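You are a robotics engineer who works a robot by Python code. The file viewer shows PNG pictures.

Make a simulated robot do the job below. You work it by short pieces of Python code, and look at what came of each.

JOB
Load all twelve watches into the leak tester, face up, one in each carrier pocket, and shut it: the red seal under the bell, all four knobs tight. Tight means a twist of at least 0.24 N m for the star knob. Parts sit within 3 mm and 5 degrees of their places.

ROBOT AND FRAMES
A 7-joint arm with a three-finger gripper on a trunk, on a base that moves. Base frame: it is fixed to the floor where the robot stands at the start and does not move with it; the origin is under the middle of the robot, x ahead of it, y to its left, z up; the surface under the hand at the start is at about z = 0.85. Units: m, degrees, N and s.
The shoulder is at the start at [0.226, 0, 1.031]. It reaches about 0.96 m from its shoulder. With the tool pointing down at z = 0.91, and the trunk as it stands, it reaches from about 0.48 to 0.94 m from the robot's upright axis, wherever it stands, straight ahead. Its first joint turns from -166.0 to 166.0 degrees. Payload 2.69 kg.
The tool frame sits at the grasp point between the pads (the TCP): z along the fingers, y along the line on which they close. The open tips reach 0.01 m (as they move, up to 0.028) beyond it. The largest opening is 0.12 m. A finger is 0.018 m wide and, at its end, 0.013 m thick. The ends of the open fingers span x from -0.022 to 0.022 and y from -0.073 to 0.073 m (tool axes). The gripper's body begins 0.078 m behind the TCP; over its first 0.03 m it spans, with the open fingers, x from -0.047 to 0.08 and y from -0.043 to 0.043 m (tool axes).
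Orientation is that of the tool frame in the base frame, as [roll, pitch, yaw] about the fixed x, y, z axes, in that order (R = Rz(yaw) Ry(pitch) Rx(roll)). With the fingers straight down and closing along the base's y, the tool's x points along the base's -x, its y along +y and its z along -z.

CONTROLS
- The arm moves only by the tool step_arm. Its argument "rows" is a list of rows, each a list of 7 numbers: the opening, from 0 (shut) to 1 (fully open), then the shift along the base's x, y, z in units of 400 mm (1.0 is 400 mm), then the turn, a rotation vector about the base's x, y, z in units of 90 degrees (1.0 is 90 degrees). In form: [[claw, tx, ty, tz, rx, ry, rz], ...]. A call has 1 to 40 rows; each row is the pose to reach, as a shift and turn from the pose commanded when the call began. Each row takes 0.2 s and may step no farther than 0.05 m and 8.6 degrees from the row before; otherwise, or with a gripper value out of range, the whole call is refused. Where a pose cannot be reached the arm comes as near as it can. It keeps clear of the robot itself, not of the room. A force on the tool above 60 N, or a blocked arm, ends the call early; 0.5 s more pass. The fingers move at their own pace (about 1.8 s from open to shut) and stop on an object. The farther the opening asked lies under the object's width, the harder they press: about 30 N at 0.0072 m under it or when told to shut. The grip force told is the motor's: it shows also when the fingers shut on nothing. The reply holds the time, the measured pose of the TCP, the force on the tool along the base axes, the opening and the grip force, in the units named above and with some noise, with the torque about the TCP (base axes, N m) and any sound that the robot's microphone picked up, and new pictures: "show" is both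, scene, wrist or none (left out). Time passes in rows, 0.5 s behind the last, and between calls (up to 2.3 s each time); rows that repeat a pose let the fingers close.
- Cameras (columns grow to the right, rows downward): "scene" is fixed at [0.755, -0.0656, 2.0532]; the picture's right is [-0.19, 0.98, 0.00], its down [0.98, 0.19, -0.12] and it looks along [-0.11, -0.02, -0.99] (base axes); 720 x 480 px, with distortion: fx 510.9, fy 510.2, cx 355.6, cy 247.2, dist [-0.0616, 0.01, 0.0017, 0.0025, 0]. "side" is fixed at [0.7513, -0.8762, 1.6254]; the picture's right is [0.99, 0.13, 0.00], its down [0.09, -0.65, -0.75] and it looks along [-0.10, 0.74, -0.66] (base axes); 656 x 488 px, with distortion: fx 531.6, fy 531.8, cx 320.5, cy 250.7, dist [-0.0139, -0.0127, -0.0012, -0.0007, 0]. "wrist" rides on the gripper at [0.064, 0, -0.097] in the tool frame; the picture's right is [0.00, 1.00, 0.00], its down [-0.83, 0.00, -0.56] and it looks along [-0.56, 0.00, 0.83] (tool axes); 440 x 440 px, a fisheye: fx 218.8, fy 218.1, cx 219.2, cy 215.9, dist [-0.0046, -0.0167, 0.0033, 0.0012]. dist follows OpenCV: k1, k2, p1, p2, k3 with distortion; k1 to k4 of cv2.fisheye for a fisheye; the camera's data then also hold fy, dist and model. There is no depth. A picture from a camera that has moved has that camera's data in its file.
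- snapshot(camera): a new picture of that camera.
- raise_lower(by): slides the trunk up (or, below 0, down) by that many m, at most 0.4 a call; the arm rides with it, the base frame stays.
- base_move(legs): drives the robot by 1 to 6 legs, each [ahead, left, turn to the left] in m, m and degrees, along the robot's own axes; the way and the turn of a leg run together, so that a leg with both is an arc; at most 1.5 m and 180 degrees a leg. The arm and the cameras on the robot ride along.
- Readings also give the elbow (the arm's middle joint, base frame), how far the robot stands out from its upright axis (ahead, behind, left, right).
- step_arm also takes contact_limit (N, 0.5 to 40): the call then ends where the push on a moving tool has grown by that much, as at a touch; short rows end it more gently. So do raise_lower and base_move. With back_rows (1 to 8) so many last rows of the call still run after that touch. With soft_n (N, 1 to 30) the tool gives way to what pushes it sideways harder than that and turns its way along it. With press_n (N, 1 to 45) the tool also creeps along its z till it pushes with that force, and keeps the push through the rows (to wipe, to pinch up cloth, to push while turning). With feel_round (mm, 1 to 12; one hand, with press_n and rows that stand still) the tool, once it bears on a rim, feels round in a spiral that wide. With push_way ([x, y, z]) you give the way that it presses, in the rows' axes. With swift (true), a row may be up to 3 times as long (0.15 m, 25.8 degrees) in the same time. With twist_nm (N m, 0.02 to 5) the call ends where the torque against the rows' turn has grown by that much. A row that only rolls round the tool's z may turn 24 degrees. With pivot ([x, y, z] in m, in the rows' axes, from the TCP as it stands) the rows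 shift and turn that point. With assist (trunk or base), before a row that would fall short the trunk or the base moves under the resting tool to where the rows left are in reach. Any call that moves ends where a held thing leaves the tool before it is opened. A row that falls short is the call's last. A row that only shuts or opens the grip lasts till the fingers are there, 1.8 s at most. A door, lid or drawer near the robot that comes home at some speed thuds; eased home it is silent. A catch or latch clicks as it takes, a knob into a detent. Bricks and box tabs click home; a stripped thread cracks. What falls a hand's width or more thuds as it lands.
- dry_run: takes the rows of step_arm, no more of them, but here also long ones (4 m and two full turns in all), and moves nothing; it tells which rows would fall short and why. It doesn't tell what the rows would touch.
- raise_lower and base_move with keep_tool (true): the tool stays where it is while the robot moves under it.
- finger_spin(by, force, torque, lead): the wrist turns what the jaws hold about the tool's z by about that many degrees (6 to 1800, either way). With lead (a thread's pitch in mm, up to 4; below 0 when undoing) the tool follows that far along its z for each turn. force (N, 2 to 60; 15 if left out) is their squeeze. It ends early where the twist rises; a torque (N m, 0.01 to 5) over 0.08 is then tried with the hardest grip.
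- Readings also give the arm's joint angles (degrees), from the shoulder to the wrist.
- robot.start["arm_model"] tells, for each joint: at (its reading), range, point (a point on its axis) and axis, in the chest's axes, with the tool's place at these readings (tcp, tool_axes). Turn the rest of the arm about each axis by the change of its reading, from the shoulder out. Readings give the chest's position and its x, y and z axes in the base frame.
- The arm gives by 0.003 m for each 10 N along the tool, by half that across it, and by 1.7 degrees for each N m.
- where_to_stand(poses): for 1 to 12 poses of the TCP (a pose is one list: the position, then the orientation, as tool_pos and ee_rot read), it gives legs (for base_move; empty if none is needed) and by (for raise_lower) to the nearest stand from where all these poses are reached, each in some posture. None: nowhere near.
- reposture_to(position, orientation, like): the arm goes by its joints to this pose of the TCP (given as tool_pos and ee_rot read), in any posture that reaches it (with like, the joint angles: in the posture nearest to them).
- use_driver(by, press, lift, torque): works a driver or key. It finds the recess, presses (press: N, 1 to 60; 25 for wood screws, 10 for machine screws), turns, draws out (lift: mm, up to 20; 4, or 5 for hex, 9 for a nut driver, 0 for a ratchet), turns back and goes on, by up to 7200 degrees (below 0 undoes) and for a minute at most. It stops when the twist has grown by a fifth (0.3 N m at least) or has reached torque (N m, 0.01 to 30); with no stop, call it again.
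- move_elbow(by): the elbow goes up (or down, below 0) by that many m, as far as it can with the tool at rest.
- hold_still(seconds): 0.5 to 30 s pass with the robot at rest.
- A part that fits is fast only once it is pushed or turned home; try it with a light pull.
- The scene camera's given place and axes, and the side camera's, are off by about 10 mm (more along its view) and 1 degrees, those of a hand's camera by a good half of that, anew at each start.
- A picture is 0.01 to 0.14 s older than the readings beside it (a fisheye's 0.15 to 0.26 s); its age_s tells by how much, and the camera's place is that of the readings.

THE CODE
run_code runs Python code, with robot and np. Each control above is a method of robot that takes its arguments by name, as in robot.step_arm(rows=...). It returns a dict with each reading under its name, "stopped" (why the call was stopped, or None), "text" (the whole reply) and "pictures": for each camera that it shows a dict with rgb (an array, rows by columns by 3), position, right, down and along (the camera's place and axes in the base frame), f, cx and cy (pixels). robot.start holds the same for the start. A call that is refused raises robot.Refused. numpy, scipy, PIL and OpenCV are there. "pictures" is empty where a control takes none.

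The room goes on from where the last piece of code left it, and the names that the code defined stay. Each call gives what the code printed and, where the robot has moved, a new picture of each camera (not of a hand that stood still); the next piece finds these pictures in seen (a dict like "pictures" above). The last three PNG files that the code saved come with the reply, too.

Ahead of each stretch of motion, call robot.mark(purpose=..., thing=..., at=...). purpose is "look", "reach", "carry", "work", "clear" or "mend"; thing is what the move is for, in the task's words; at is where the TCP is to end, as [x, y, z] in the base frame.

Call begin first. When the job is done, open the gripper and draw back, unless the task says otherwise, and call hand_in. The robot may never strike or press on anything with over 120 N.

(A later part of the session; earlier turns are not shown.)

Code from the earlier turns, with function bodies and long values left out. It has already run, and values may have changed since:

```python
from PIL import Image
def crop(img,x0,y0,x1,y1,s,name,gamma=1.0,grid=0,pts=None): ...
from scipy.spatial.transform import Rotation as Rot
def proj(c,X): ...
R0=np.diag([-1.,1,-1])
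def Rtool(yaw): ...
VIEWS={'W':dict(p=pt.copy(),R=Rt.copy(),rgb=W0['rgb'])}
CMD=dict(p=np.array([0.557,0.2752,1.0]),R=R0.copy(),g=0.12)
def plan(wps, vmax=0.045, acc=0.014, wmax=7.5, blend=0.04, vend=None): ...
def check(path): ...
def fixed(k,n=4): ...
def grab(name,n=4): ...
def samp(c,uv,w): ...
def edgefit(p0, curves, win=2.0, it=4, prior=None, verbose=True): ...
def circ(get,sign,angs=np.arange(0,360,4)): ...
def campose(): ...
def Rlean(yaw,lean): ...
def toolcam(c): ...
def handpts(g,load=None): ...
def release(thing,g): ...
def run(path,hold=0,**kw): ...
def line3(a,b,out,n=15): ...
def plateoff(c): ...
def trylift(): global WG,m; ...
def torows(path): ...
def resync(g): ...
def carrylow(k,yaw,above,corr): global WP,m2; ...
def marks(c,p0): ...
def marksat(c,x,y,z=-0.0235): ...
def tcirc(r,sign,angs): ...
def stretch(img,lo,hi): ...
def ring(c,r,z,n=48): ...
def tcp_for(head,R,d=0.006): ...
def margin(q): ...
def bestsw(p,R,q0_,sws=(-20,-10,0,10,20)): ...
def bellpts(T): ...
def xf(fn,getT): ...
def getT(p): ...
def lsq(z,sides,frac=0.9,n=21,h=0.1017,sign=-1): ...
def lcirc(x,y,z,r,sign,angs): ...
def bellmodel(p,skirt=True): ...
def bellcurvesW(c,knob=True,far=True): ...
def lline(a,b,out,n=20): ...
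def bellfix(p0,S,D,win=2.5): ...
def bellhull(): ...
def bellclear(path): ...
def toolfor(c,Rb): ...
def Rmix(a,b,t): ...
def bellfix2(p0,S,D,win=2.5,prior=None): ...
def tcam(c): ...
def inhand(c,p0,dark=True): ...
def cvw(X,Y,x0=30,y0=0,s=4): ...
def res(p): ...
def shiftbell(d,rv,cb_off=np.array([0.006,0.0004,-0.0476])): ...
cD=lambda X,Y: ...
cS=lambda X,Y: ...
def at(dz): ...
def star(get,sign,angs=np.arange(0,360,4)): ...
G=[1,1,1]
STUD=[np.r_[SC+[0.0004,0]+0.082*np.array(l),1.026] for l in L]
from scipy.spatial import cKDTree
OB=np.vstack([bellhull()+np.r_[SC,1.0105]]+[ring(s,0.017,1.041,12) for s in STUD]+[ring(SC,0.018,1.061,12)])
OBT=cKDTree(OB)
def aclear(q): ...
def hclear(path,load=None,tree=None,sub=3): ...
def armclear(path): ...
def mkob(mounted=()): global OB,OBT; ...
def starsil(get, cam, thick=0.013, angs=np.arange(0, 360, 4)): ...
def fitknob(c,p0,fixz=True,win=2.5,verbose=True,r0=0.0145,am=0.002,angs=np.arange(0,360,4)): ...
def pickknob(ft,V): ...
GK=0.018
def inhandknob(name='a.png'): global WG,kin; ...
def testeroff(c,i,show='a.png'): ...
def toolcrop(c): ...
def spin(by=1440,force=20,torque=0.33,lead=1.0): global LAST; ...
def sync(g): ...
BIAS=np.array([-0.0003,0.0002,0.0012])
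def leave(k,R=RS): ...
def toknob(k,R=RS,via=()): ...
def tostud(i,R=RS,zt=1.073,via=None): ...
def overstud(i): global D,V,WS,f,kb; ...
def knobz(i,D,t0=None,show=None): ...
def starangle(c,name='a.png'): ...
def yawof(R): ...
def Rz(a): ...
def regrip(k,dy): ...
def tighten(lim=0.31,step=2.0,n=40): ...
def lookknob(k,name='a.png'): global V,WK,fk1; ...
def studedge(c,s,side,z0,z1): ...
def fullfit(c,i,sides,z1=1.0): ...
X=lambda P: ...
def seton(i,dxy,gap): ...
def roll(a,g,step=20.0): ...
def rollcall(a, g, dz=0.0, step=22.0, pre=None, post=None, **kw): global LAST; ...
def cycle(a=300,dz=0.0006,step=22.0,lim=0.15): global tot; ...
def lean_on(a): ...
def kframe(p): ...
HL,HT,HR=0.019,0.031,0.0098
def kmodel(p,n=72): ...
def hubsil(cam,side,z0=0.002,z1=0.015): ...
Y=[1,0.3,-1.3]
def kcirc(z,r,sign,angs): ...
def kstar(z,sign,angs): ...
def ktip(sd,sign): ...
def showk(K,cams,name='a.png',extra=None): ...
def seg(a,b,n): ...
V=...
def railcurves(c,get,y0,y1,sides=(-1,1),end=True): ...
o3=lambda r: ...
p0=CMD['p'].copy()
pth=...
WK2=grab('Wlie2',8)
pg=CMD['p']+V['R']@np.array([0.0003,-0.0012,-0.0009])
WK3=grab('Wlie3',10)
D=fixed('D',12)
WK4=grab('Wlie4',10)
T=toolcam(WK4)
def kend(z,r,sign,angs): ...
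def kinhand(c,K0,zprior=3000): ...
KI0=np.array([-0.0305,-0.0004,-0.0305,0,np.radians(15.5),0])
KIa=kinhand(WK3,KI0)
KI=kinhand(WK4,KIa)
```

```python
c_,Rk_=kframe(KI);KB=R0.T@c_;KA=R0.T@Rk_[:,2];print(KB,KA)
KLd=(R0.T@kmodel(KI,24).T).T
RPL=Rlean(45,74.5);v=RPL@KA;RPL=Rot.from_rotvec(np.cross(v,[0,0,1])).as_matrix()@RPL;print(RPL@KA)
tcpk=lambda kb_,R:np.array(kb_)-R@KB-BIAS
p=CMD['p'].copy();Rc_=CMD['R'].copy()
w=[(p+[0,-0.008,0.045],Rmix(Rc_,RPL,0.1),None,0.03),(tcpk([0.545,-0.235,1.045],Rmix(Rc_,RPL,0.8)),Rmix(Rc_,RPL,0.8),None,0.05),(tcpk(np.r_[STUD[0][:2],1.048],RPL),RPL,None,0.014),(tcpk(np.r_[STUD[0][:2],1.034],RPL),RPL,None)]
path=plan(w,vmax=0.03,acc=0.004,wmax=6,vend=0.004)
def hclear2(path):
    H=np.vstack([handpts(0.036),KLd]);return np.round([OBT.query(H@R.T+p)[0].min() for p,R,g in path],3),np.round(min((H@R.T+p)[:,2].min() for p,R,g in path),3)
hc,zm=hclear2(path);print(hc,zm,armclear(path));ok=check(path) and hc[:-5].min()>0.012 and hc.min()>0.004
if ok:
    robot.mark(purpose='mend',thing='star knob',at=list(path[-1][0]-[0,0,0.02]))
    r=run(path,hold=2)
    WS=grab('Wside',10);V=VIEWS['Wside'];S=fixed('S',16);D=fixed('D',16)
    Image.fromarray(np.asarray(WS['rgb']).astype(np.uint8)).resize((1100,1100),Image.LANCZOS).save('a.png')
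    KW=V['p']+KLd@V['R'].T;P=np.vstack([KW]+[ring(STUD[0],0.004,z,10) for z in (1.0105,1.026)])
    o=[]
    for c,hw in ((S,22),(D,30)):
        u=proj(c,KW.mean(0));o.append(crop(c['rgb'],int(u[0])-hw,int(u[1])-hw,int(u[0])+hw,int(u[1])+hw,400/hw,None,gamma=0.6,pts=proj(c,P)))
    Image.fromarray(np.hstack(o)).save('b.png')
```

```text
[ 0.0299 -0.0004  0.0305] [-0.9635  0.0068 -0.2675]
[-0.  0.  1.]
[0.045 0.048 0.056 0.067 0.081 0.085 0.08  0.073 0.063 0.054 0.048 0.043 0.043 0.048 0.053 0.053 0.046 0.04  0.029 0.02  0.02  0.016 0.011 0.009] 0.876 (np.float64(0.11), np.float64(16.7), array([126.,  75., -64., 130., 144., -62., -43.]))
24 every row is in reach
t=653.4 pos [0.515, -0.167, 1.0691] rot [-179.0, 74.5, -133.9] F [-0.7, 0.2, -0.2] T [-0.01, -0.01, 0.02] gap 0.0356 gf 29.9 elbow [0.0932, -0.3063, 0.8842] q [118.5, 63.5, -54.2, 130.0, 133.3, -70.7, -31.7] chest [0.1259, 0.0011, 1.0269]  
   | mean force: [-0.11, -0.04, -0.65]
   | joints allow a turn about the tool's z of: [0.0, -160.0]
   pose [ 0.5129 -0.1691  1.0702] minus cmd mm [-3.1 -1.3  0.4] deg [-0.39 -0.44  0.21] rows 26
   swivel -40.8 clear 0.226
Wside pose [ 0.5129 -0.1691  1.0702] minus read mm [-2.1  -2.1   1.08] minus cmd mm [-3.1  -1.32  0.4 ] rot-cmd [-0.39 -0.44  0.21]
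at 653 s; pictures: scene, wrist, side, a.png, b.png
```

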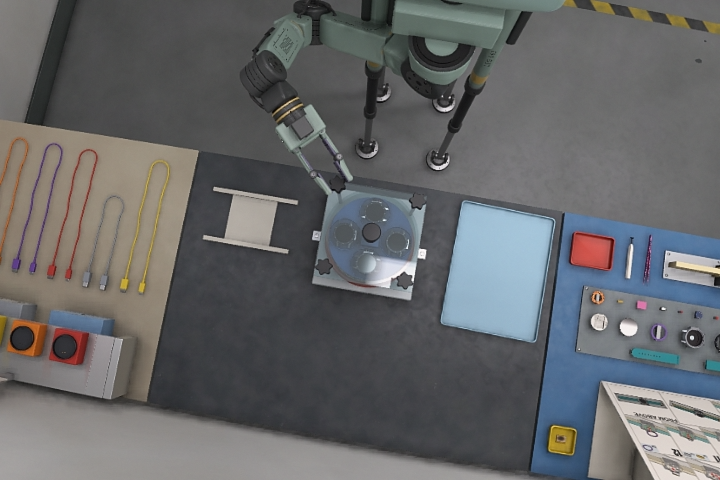

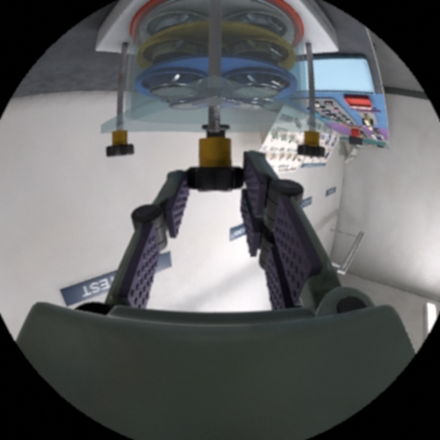

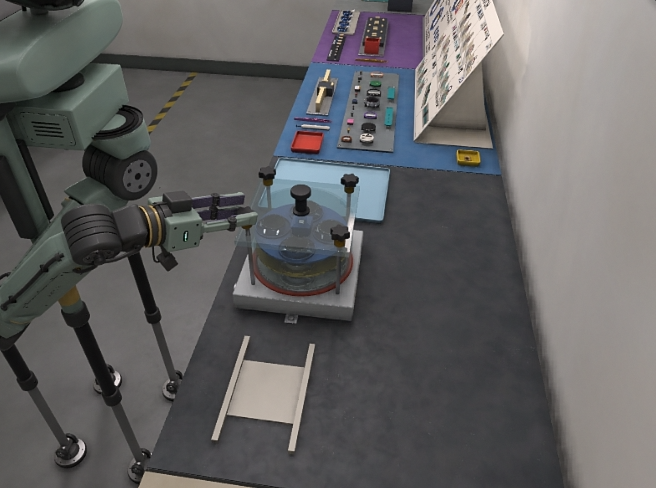

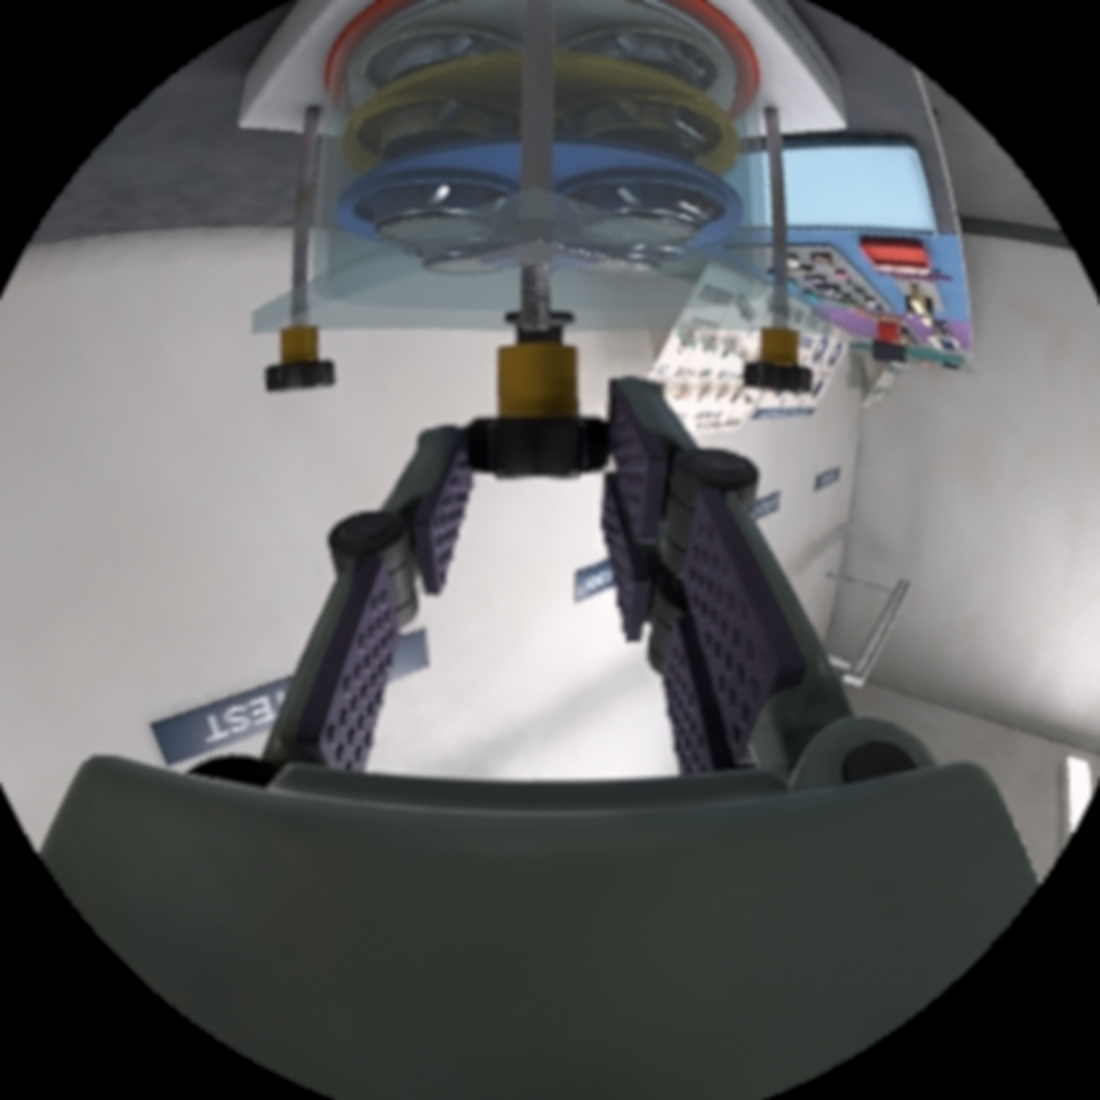

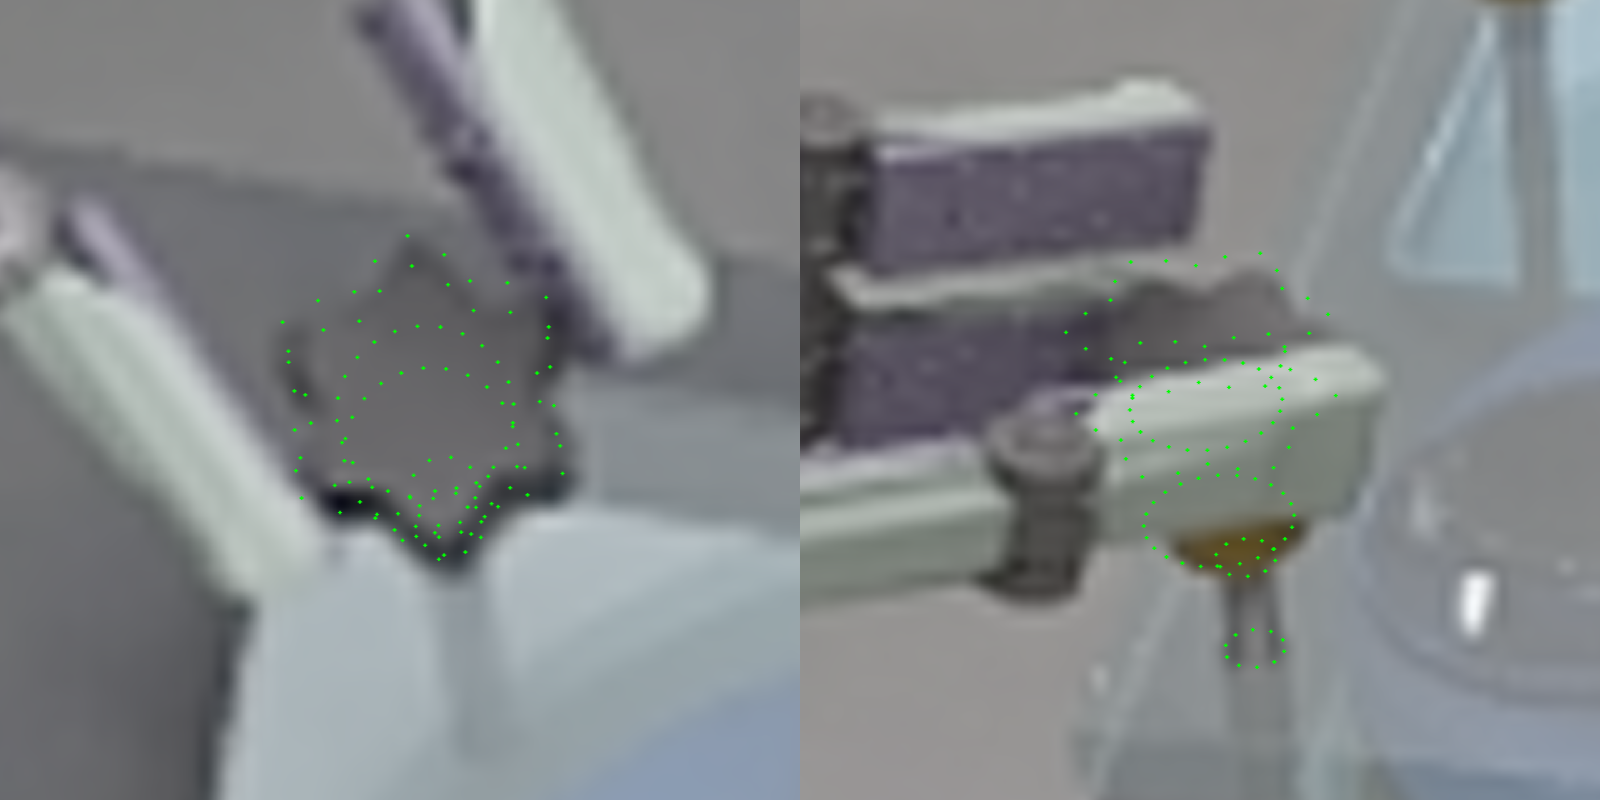

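```python
kbw=V['p']+V['R']@KB;print('by pose',np.round((kbw-STUD[0])*1000,1),'axis',V['R']@KA)
t0=np.arctan2(V['R'][1,1],V['R'][0,1])
top=lambda p:(p[0],p[1],p[2]+0.0312,0.0149,0.002,p[3]);hb=lambda p:(p[0],p[1],p[2]+0.0192,0.0149,0.002,p[3])
cs=[(S,star(hb,1,np.arange(-55,60,3)),G,'grad'),(S,star(top,-1,np.arange(-55,50,3)),G,'grad'),(S,star(top,1,np.arange(160,265,3)),G,'grad'),(D,circ(lambda p:(p[0],p[1],p[2],0.0098),1,np.arange(215,350,8)),[-0.3,0,1],'grad'),(D,star(top,1,np.arange(20,120,4)),G,'grad')]
g=edgefit([kbw[0]+0.001,kbw[1]+0.001,1.031,t0],cs,win=1.6,it=6);print('fixed cams: knob bottom minus stud',np.round((g[:3]-STUD[0])*1000,1))
# the three tight knobs, fitted the same way in the scene picture, tell the bias of that fit
for i in (1,2,3):
    best=None
    for a in range(0,60,10):
        q=edgefit([STUD[i][0],STUD[i][1],1.011,np.radians(a)],[(S,star(top,1,np.arange(0,360,3)),G,'grad')],win=1.5,prior=lambda q:[(q[2]-1.011)*1e5],verbose=False)
        X,Xo,_=star(top,1,np.arange(0,360,3))(q);n=(Xo-X)/1e-4;sc=(samp(S,proj(S,X+n*0.0015),G)-samp(S,proj(S,X-n*0.0015),G)).mean()
        if best is None or sc>best[0]: best=(sc,q)
    print(i,np.round((best[1][:2]-STUD[i][:2])*1000,1))
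P=np.vstack([star(top,1)(g)[0],ring(g,0.0098,g[2],30)]+[ring(STUD[0],0.004,z,10) for z in (0.888,0.95,1.0105,1.026)]);o=[]
for c,hw in ((S,22),(D,30)):
    u=proj(c,KW.mean(0));o.append(crop(c['rgb'],int(u[0])-hw,int(u[1])-hw,int(u[0])+hw,int(u[1])+hw,400/hw,None,gamma=0.6,pts=proj(c,P)))
Image.fromarray(np.hstack(o)).save('b.png')
crop(WS['rgb'],175,80,255,200,9,'a.png',gamma=0.7,grid=10,pts=proj(WS,np.vstack([KW]+[ring(STUD[0],0.004,z,10) for z in (0.98,1.0105,1.026)])))
Image.fromarray(crop(WS['rgb'],90,0,345,165,6,None,gamma=0.7)[::-1,::-1]).save('c.png')
```

```text
by pose [-2.6 -1.7  7.2] axis [-0.0076  0.0068  0.9999]
[ 0.5286 -0.1538  1.0307  2.329 ] n [39, 32, 31, 15, 25] mad px [0.32, 0.4, 0.11, 0.48, 0.26]
fixed cams: knob bottom minus stud [-2.4 -1.2  4.7]
1 [0.1 1.1]
2 [ 0.3 -0.6]
3 [ 2.7 -1.3]
at 653 s; pictures: b.png, a.png, c.png
```

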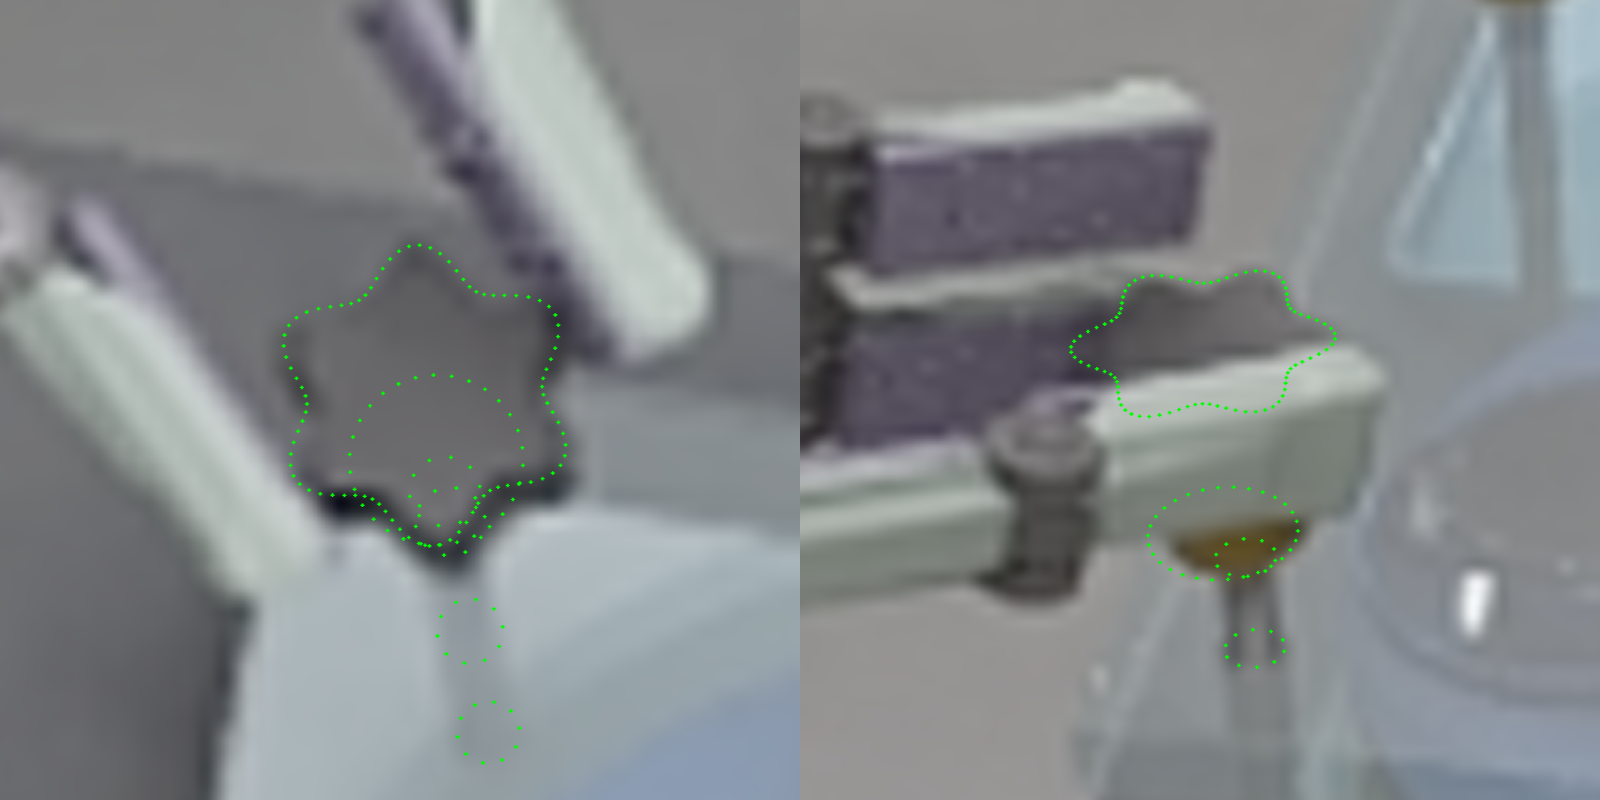

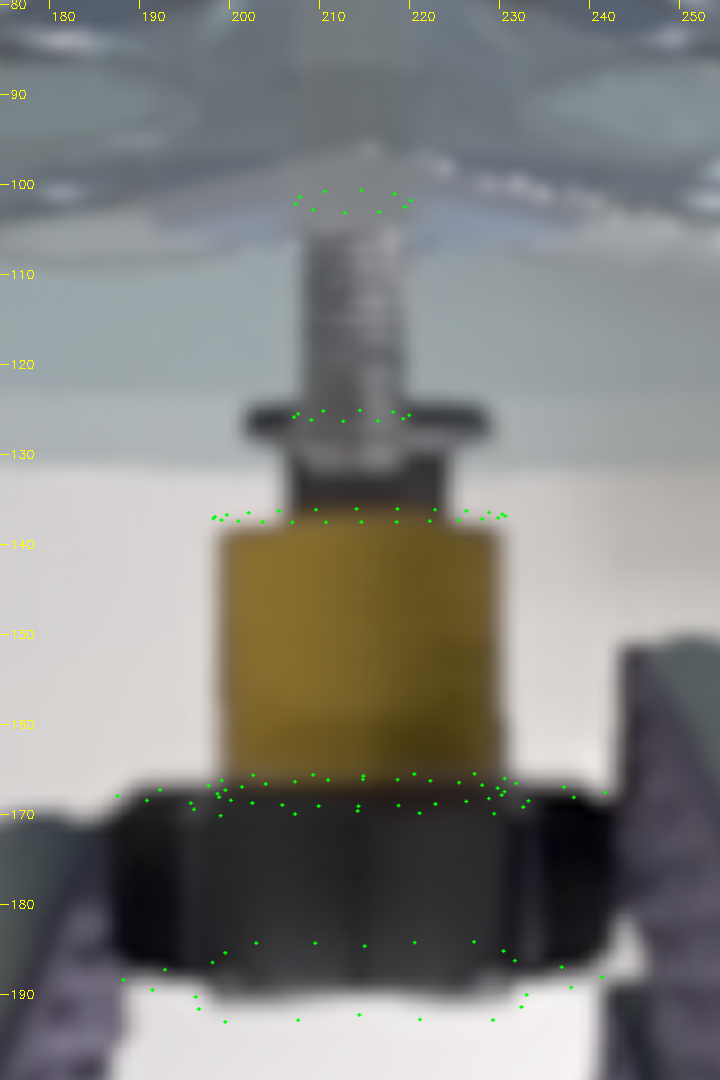

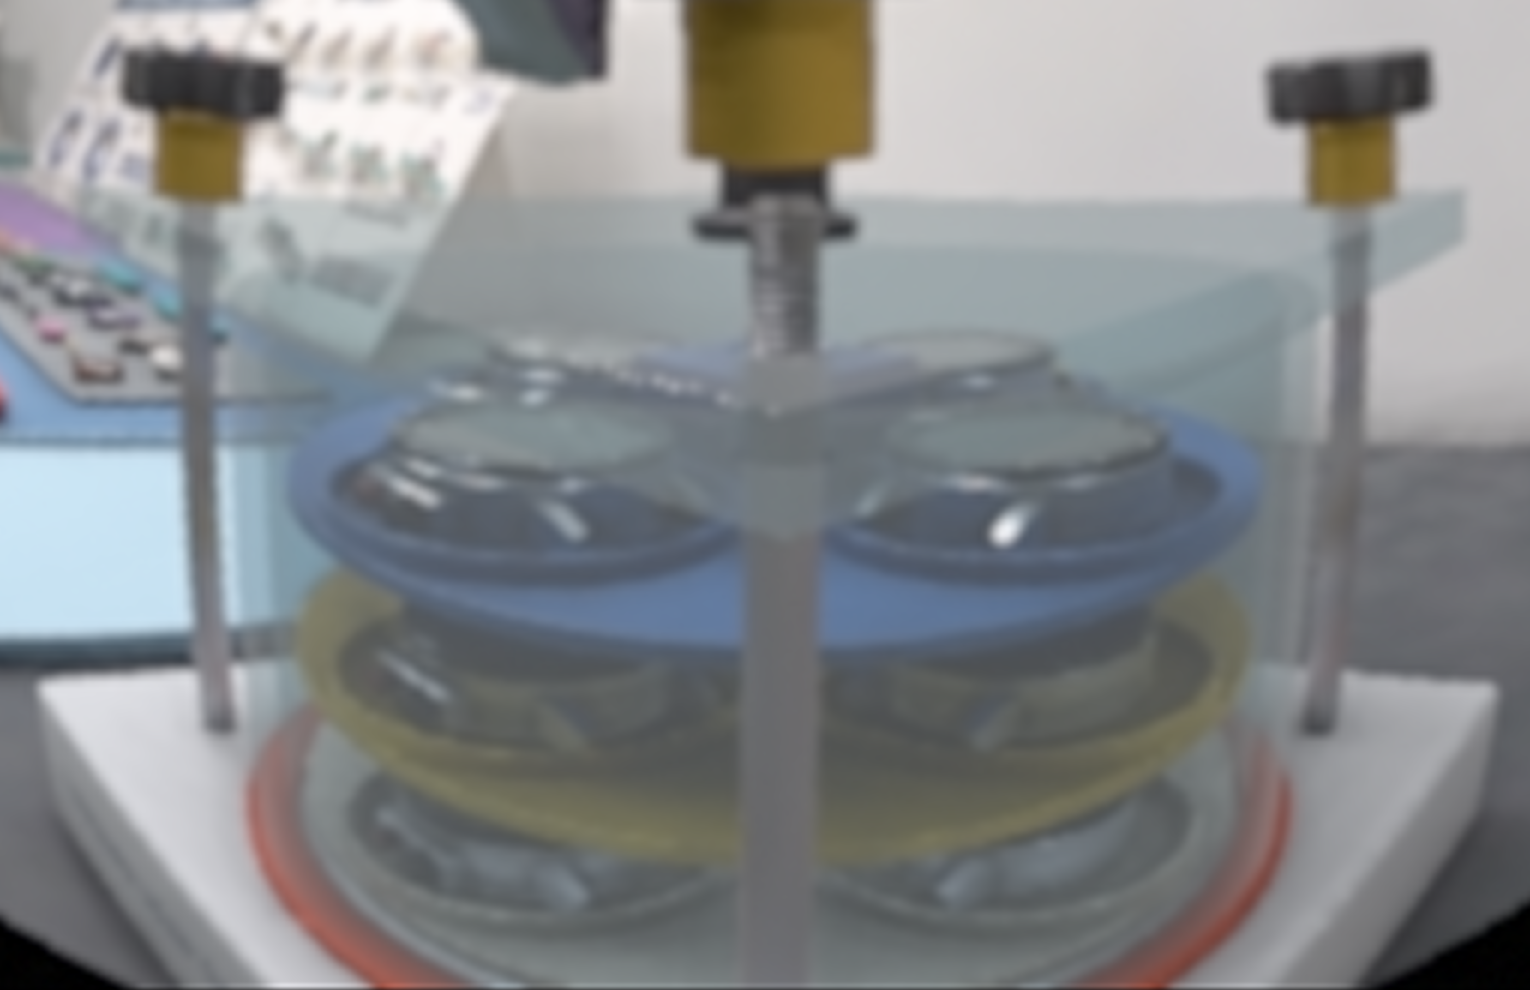

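```python
v=V['R']@KA;dR=Rot.from_rotvec(np.cross(v,[0,0,1])).as_matrix();R1=dR@CMD['R']
p0=CMD['p'].copy();p=p0+[0.0018,0.0012,0]-(R1-CMD['R'])@KB;z0=campose()[0][2]
robot.mark(purpose='carry',thing='star knob',at=list(p-[0,0,0.016]))
r=run([(p,R1,GK)]+[(p-[0,0,d],R1,GK) for d in (0.001,0.0025,0.004,0.0055,0.0075,0.010,0.012,0.0135,0.015,0.0165,0.018,0.0195)],contact_limit=4)
print('went down',z0-campose()[0][2])
WS=grab('Wside2',10);D=fixed('D',12)
crop(WS['rgb'],175,80,255,200,7,'a.png',gamma=0.7,grid=10)
u=proj(D,STUD[0]);crop(D['rgb'],int(u[0])-30,int(u[1])-25,int(u[0])+25,int(u[1])+25,14,'b.png',gamma=0.6,pts=proj(D,ring(STUD[0],0.0098,1.0105,24)))
```

```text
t=655.2 pos [0.5179, -0.1665, 1.0644] rot [178.6, 74.3, -136.3] F [1.0, 0.6, 0.0] T [0.04, 0.0, 0.01] gap 0.0356 gf 29.4 elbow [0.094, -0.3033, 0.885] q [118.3, 63.2, -54.7, 130.0, 132.7, -70.7, -31.2] chest [0.1259, 0.0011, 1.0268] STOP stopped in row 6: the force on the tool changed by as much as was asked; the commanded pose now lies on the row's line, as far along as the tool got
   | joints allow a turn about the tool's z of: [0.0, -160.0]
   | stopped in row 6: the force on the tool changed by as much as was asked; the commanded pose now lies on the row's line, as far along as the tool got
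   pose [ 0.5162 -0.1669  1.0664] minus cmd mm [-1.9 -0.1 -0. ] deg [-0.48 -0.26  0.25] rows 13
   swivel -40.7 clear 0.223
went down 0.003814542885908212
Wside2 pose [ 0.5162 -0.1669  1.0664] minus read mm [-1.74 -0.45  1.96] minus cmd mm [-1.92 -0.12 -0.02] rot-cmd [-0.48 -0.26  0.25]
at 655 s; pictures: scene, wrist, side, a.png, b.png
```

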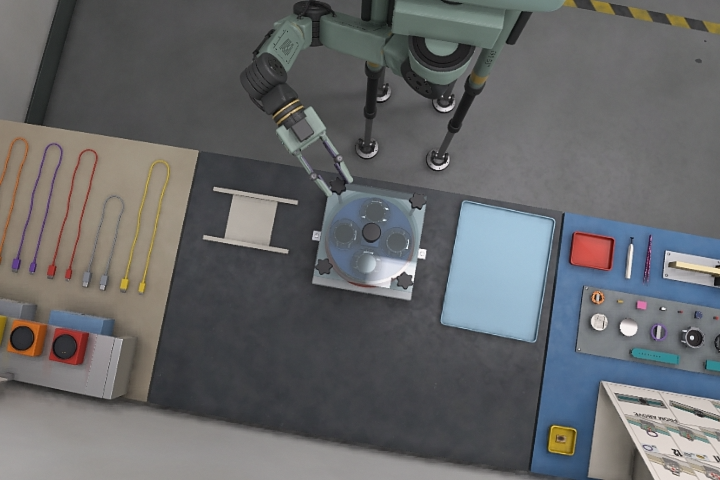

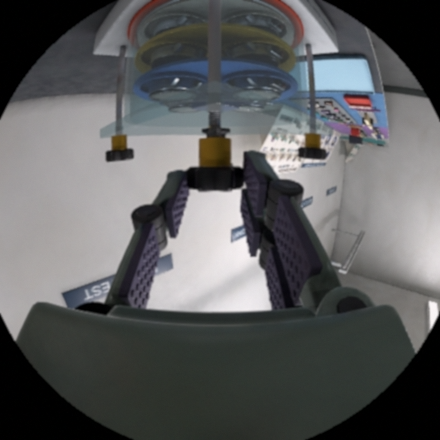

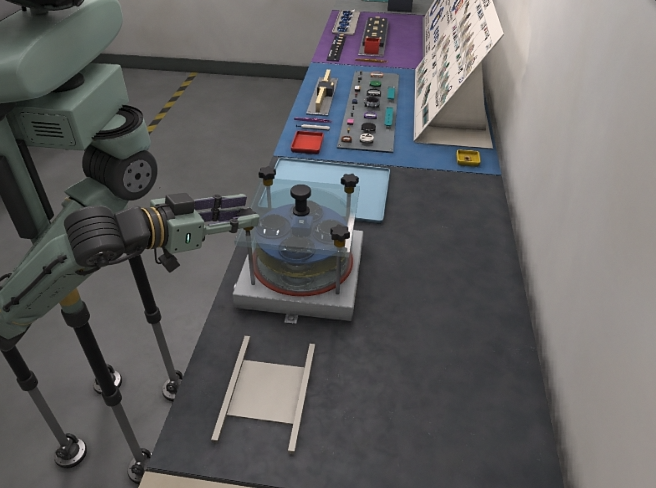

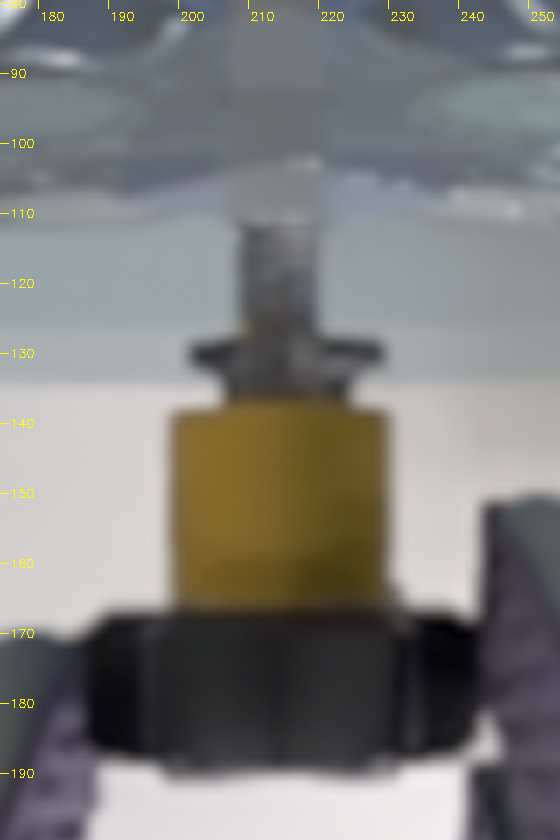

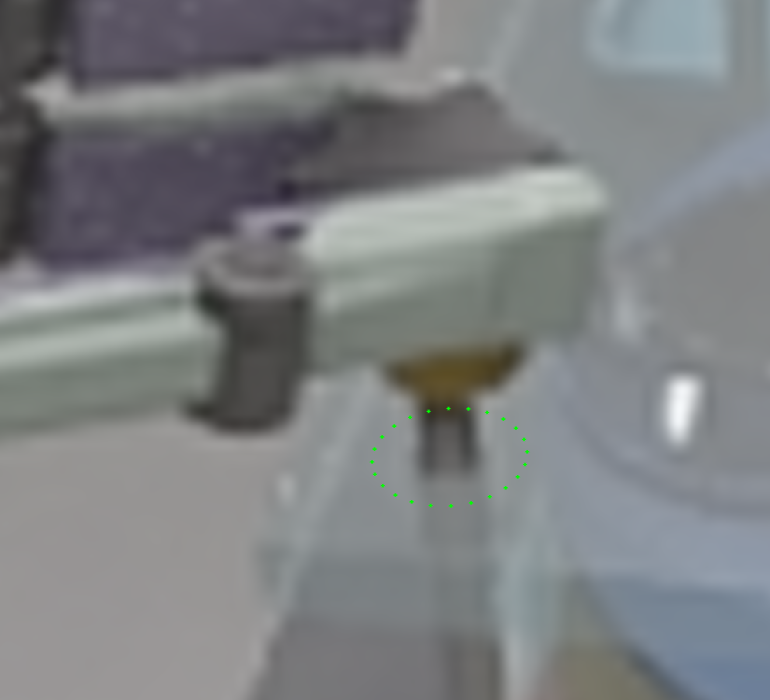

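```python
S=fixed('S',24);D=fixed('D',24);V=VIEWS['Wside2']
print('by pose',np.round((V['p']+V['R']@KB-STUD[0])*1000,1),'axis',V['R']@KA)
cs=[(S,star(hb,1,np.arange(-55,60,3)),G,'grad'),(S,star(top,-1,np.arange(-55,50,3)),G,'grad'),(S,star(top,1,np.arange(160,265,3)),G,'grad'),(D,circ(lambda p:(p[0],p[1],p[2],0.0098),1,np.arange(215,350,8)),[-0.3,0,1],'grad'),(D,star(top,1,np.arange(20,120,4)),G,'grad')]
g2=edgefit([STUD[0][0]+0.001,STUD[0][1]+0.001,1.026,g[3]],cs,win=1.6,it=6);print('fixed cams',np.round((g2[:3]-STUD[0])*1000,1))
hz=edgefit([STUD[0][0]+0.001,STUD[0][1],1.026],[(D,circ(lambda p:(p[0],p[1],p[2],0.0098),1,np.arange(235,345,6)),[-0.7,0,1],'grad')],win=1.6,prior=lambda q:[(q[2]-1.026)*1e4]);print('hub',np.round((hz-STUD[0])*1000,1))
sx=edgefit([0,0,0],[(D,line3(*studedge(D,STUD[0],sd,0.93,1.017)[:3],24),G,'grad') for sd in (-1,1)],win=1.6,prior=lambda q:[q[1]*1e4,q[2]*1e4]);print('stud',np.round(sx*1000,1))
u=proj(D,STUD[0]);crop(D['rgb'],int(u[0])-14,int(u[1])-8,int(u[0])+14,int(u[1])+18,32,'b.png',gamma=0.6,pts=proj(D,np.vstack([ring(STUD[0],0.0098,1.026,24),ring(STUD[0],0.0035,1.0105,12)])))
```

```text
by pose [0.3 0.6 3.3] axis [0.0031 0.0016 1.    ]
[ 0.5308 -0.1518  1.0259  2.3506] n [39, 34, 35, 13, 25] mad px [0.21, 0.58, 0.22, 0.75, 0.16]
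fixed cams [-0.1  0.8 -0.1]
[ 0.5317 -0.1504  1.026 ] n [18] mad px [0.08]
hub [ 0.7  2.2 -0. ]
[0.0002 0.     0.    ] n [22, 13] mad px [0.11, 0.16]
stud [0.2 0.  0. ]
at 655 s; pictures: b.png
```

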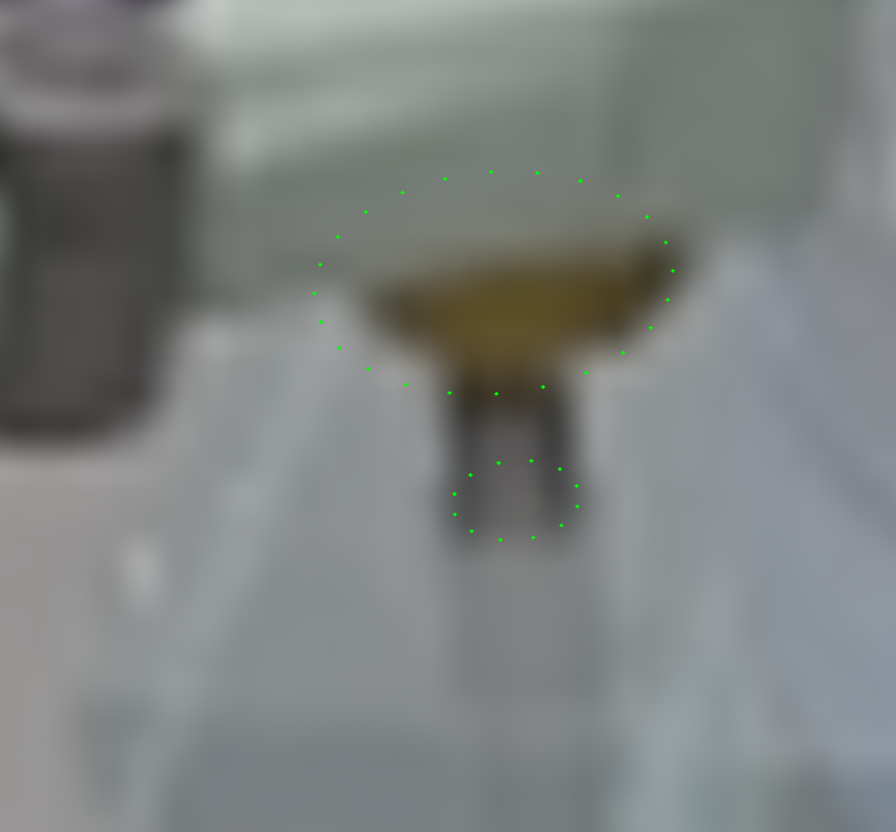

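```python
dR=Rot.from_rotvec(np.array([-0.707,0.707,0])*1.3,degrees=True).as_matrix();R1=dR@CMD['R']
p0=CMD['p'].copy();p=p0+[-0.0010,-0.0011,0]-(R1-CMD['R'])@KB;z0=(campose()[0]+campose()[1]@KB)[2]
robot.mark(purpose='mend',thing='star knob',at=list(p-[0,0,0.012]))
r=run([(0.5*(p+p0)+[0,0,0.0012],Rmix(CMD['R'],R1,0.5),GK),(p+[0,0,0.0012],R1,GK)]+[(p-[0,0,d],R1,GK) for d in (0.0,0.0015,0.003,0.0055,0.008,0.010,0.0115,0.013,0.0145,0.016)],contact_limit=4)
pc,Rc=campose();print('went down',z0-(pc+Rc@KB)[2],'by pose',np.round((pc+Rc@KB-STUD[0])*1000,1))
WS=grab('Wside2',10);D=fixed('D',16)
crop(WS['rgb'],175,80,255,200,7,'a.png',gamma=0.7,grid=10)
u=proj(D,STUD[0]);crop(D['rgb'],int(u[0])-14,int(u[1])-8,int(u[0])+14,int(u[1])+18,26,'b.png',gamma=0.6,pts=proj(D,np.vstack([ring(STUD[0],0.0098,1.026,24),ring(STUD[0],0.0098,1.014,24)])))
```

```text
t=658.0 pos [0.5164, -0.1677, 1.0537] rot [178.1, 73.2, -136.5] F [0.7, 0.4, 0.7] T [0.03, -0.06, 0.0] gap 0.0356 gf 29.6 elbow [0.0926, -0.3012, 0.8779] q [118.7, 62.3, -55.6, 130.4, 131.4, -71.8, -31.3] chest [0.1259, 0.0011, 1.0268] STOP stopped in row 11: the force on the tool changed by as much as was asked; the commanded pose now lies on the row's line, as far along as the tool got
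   | joints allow a turn about the tool's z of: [0.0, -160.0]
   | stopped in row 11: the force on the tool changed by as much as was asked; the commanded pose now lies on the row's line, as far along as the tool got
   pose [ 0.5147 -0.168   1.0556] minus cmd mm [-3.  -0.7  0. ] deg [-0.2  -0.35  0.23] rows 12
   swivel -40.9 clear 0.219
went down 0.01115146406218881 by pose [-1.7 -0.8 -7.8]
Wside2 pose [ 0.5147 -0.168   1.0556] minus read mm [-1.69 -0.28  1.89] minus cmd mm [-2.97 -0.65  0.01] rot-cmd [-0.2  -0.35  0.23]
at 658 s; pictures: scene, wrist, side, a.png, b.png
```

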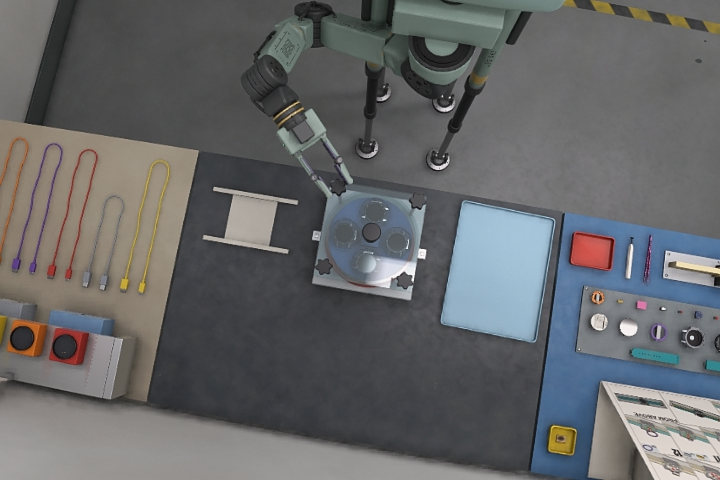

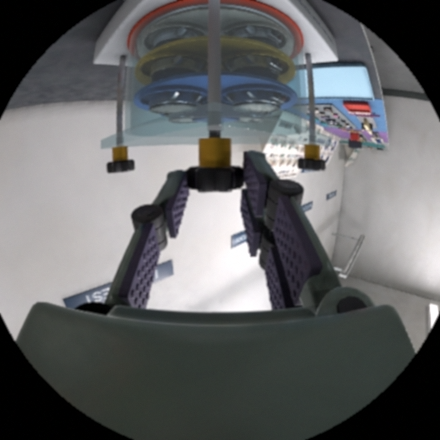

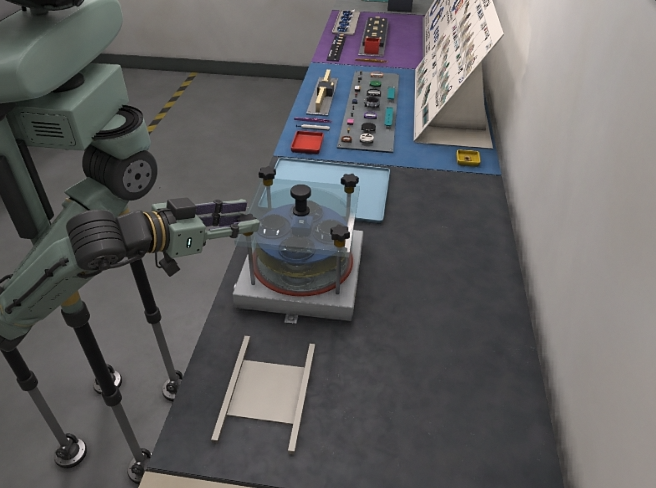

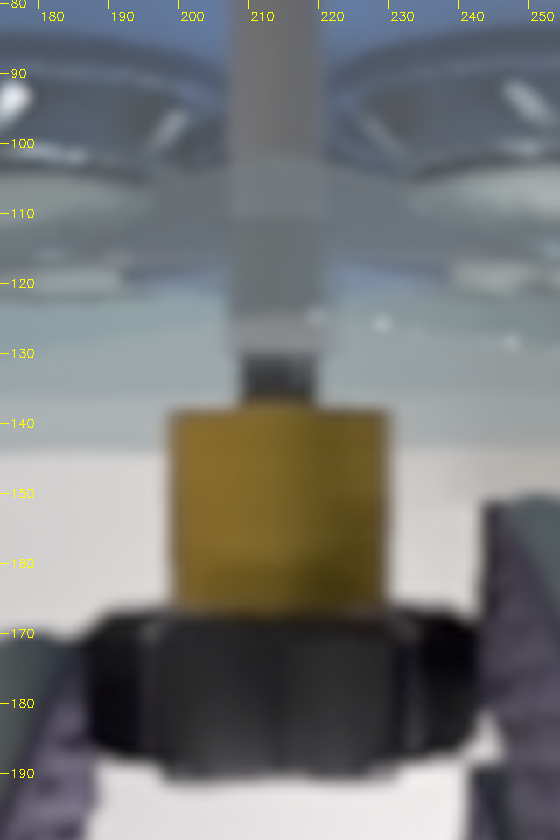

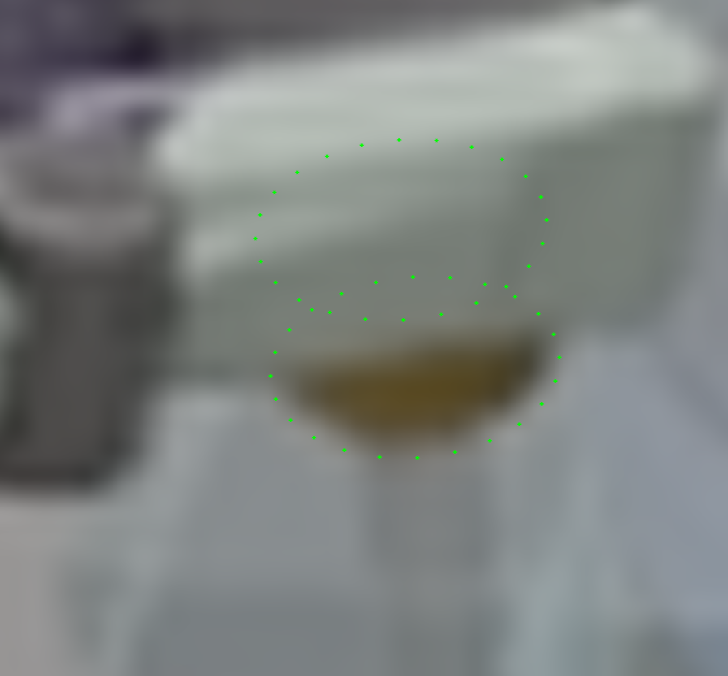

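```python
pv=np.r_[STUD[0][:2],1.0535]-BIAS
def drypath(yaw0,yaws):
    W_=[(CMD['p'],CMD['R']),(CMD['p']+[-0.02,-0.02,0.035],Rlean(45,60)),(pv+[0,0,0.04],Rtool(45)),(pv+[0,0,0.035],Rtool(yaw0)),(pv,Rtool(yaw0))]
    path=sum([seg(a,b,n) for a,b,n in zip(W_[:-1],W_[1:],(1,4,3,1))],[])+[(pv,Rtool(y),0.044) for y in yaws]
    return robot.dry_run(rows=torows(path))['text']
print(drypath(195,np.arange(175,-126,-20)))
```

```text
every row is in reach
at 658 s; pictures: scene, wrist, side
```

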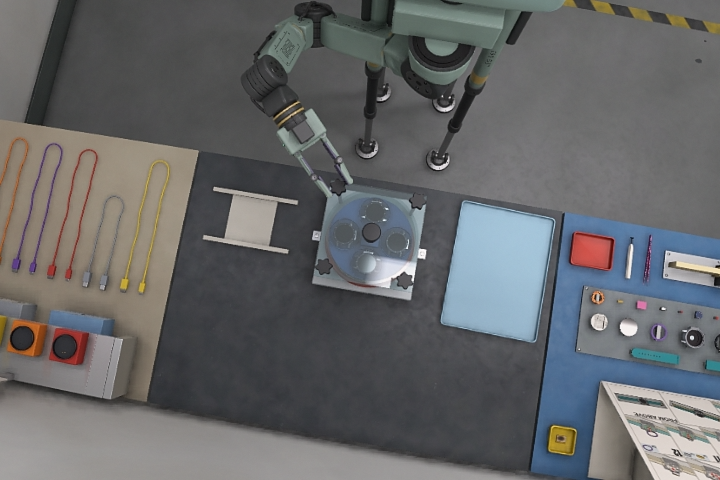

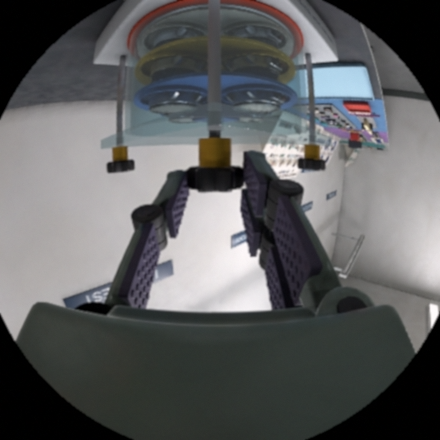

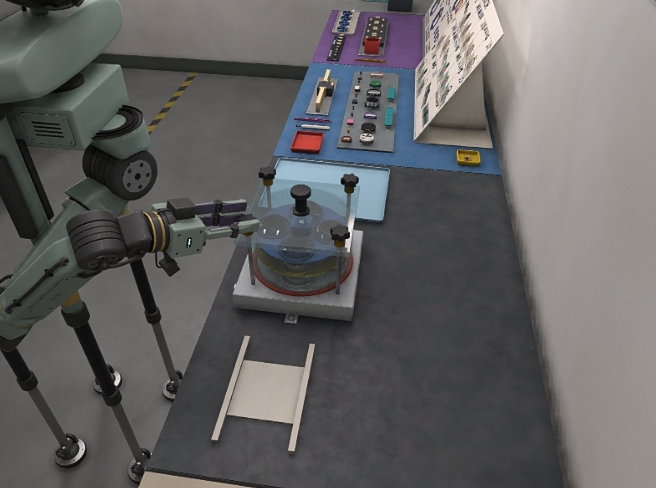

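```python
release('star knob',0.052)
KOB=np.vstack([OB]+[ring(STUD[0],r_,z,24) for z,r_ in ((1.034,0.0165),(1.046,0.0165),(1.046,0.008),(1.02,0.0098))]);KT=cKDTree(KOB)
p=CMD['p'].copy();Rc_=CMD['R'].copy();RV=Rtool(195);hv=np.r_[STUD[0][:2],1.046+0.038]-BIAS
w=[(p+[-0.012,-0.012,0.034],Rmix(Rc_,RV,0.03),0.052,0.02),(hv+[-0.008,-0.008,0.016],Rmix(Rc_,RV,0.5),0.05,0.04),(hv+[0,0,0.008],Rmix(Rc_,RV,0.93),0.046,0.01),(hv,RV,0.044)]
path=plan(w,wmax=8,acc=0.012,vend=0.008)
hc=hclear(path,tree=KT);print(hc,armclear(path));ok=check(path) and hc.min()>0.004
if ok:
    robot.mark(purpose='reach',thing='star knob',at=list(pv))
    r=run(path,hold=2)
    W4=grab('Ws0h',8);V=VIEWS['Ws0h'];D=fixed('D',12);S=fixed('S',4)
    crop(W4['rgb'],150,100,290,240,6,'a.png',gamma=0.7)
    u=proj(D,STUD[0]);crop(D['rgb'],int(u[0])-25,int(u[1])-35,int(u[0])+25,int(u[1])+20,14,'b.png',gamma=0.6)
```

```text
t=658.8 pos [0.5179, -0.1668, 1.0539] rot [178.0, 73.3, -136.8] F [-0.6, -0.1, -0.6] T [-0.03, 0.0, 0.03] gap 0.0522 gf 0.0 elbow [0.0926, -0.3012, 0.8779] q [118.6, 62.3, -55.5, 130.2, 131.5, -71.9, -31.4] chest [0.1259, 0.0011, 1.0269]  
   | mean force: [-0.22, 0.2, 0.09]
   | joints allow a turn about the tool's z of: [0.0, -160.0]
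   pose [ 0.5155 -0.169   1.0547] minus cmd mm [-2.2 -1.6 -0.9] deg [-0.18 -0.33  0.11] rows 1
   swivel -40.9 clear 0.220
[0.009 0.01  0.014 0.018 0.017 0.015 0.014 0.012 0.01  0.009 0.009 0.008 0.008 0.007 0.007 0.008 0.009 0.01  0.012 0.013 0.014 0.012 0.011 0.011
 0.01 ] (np.float64(0.207), np.float64(1.0), array([  88.,  106.,  -53.,  115.,  123., -114., -155.]))
25 every row is in reach
t=664.3 pos [0.5327, -0.1528, 1.0817] rot [-180.0, 0.2, 15.7] F [0.0, -0.1, 0.0] T [-0.01, -0.02, 0.0] gap 0.0447 gf 0.1 elbow [0.2584, -0.3354, 1.1643] q [89.6, 109.6, -53.9, 114.5, 125.2, -111.6, -157.5] chest [0.1263, -0.0, 1.026]  
   | mean force: [0.86, -0.62, -0.02]
   | joints allow a turn about the tool's z of: [10.0, -10.0]
   pose [ 0.5292 -0.1535  1.0823] minus cmd mm [-2.  -0.7 -0.5] deg [-0.04  0.33  0.51] rows 27
   swivel -1.4 clear 0.232
Ws0h pose [ 0.5292 -0.1535  1.0823] minus read mm [-3.49 -0.7   0.57] minus cmd mm [-2.04 -0.72 -0.53] rot-cmd [-0.04  0.33  0.51]
at 664 s; pictures: scene, wrist, side, a.png, b.png
```

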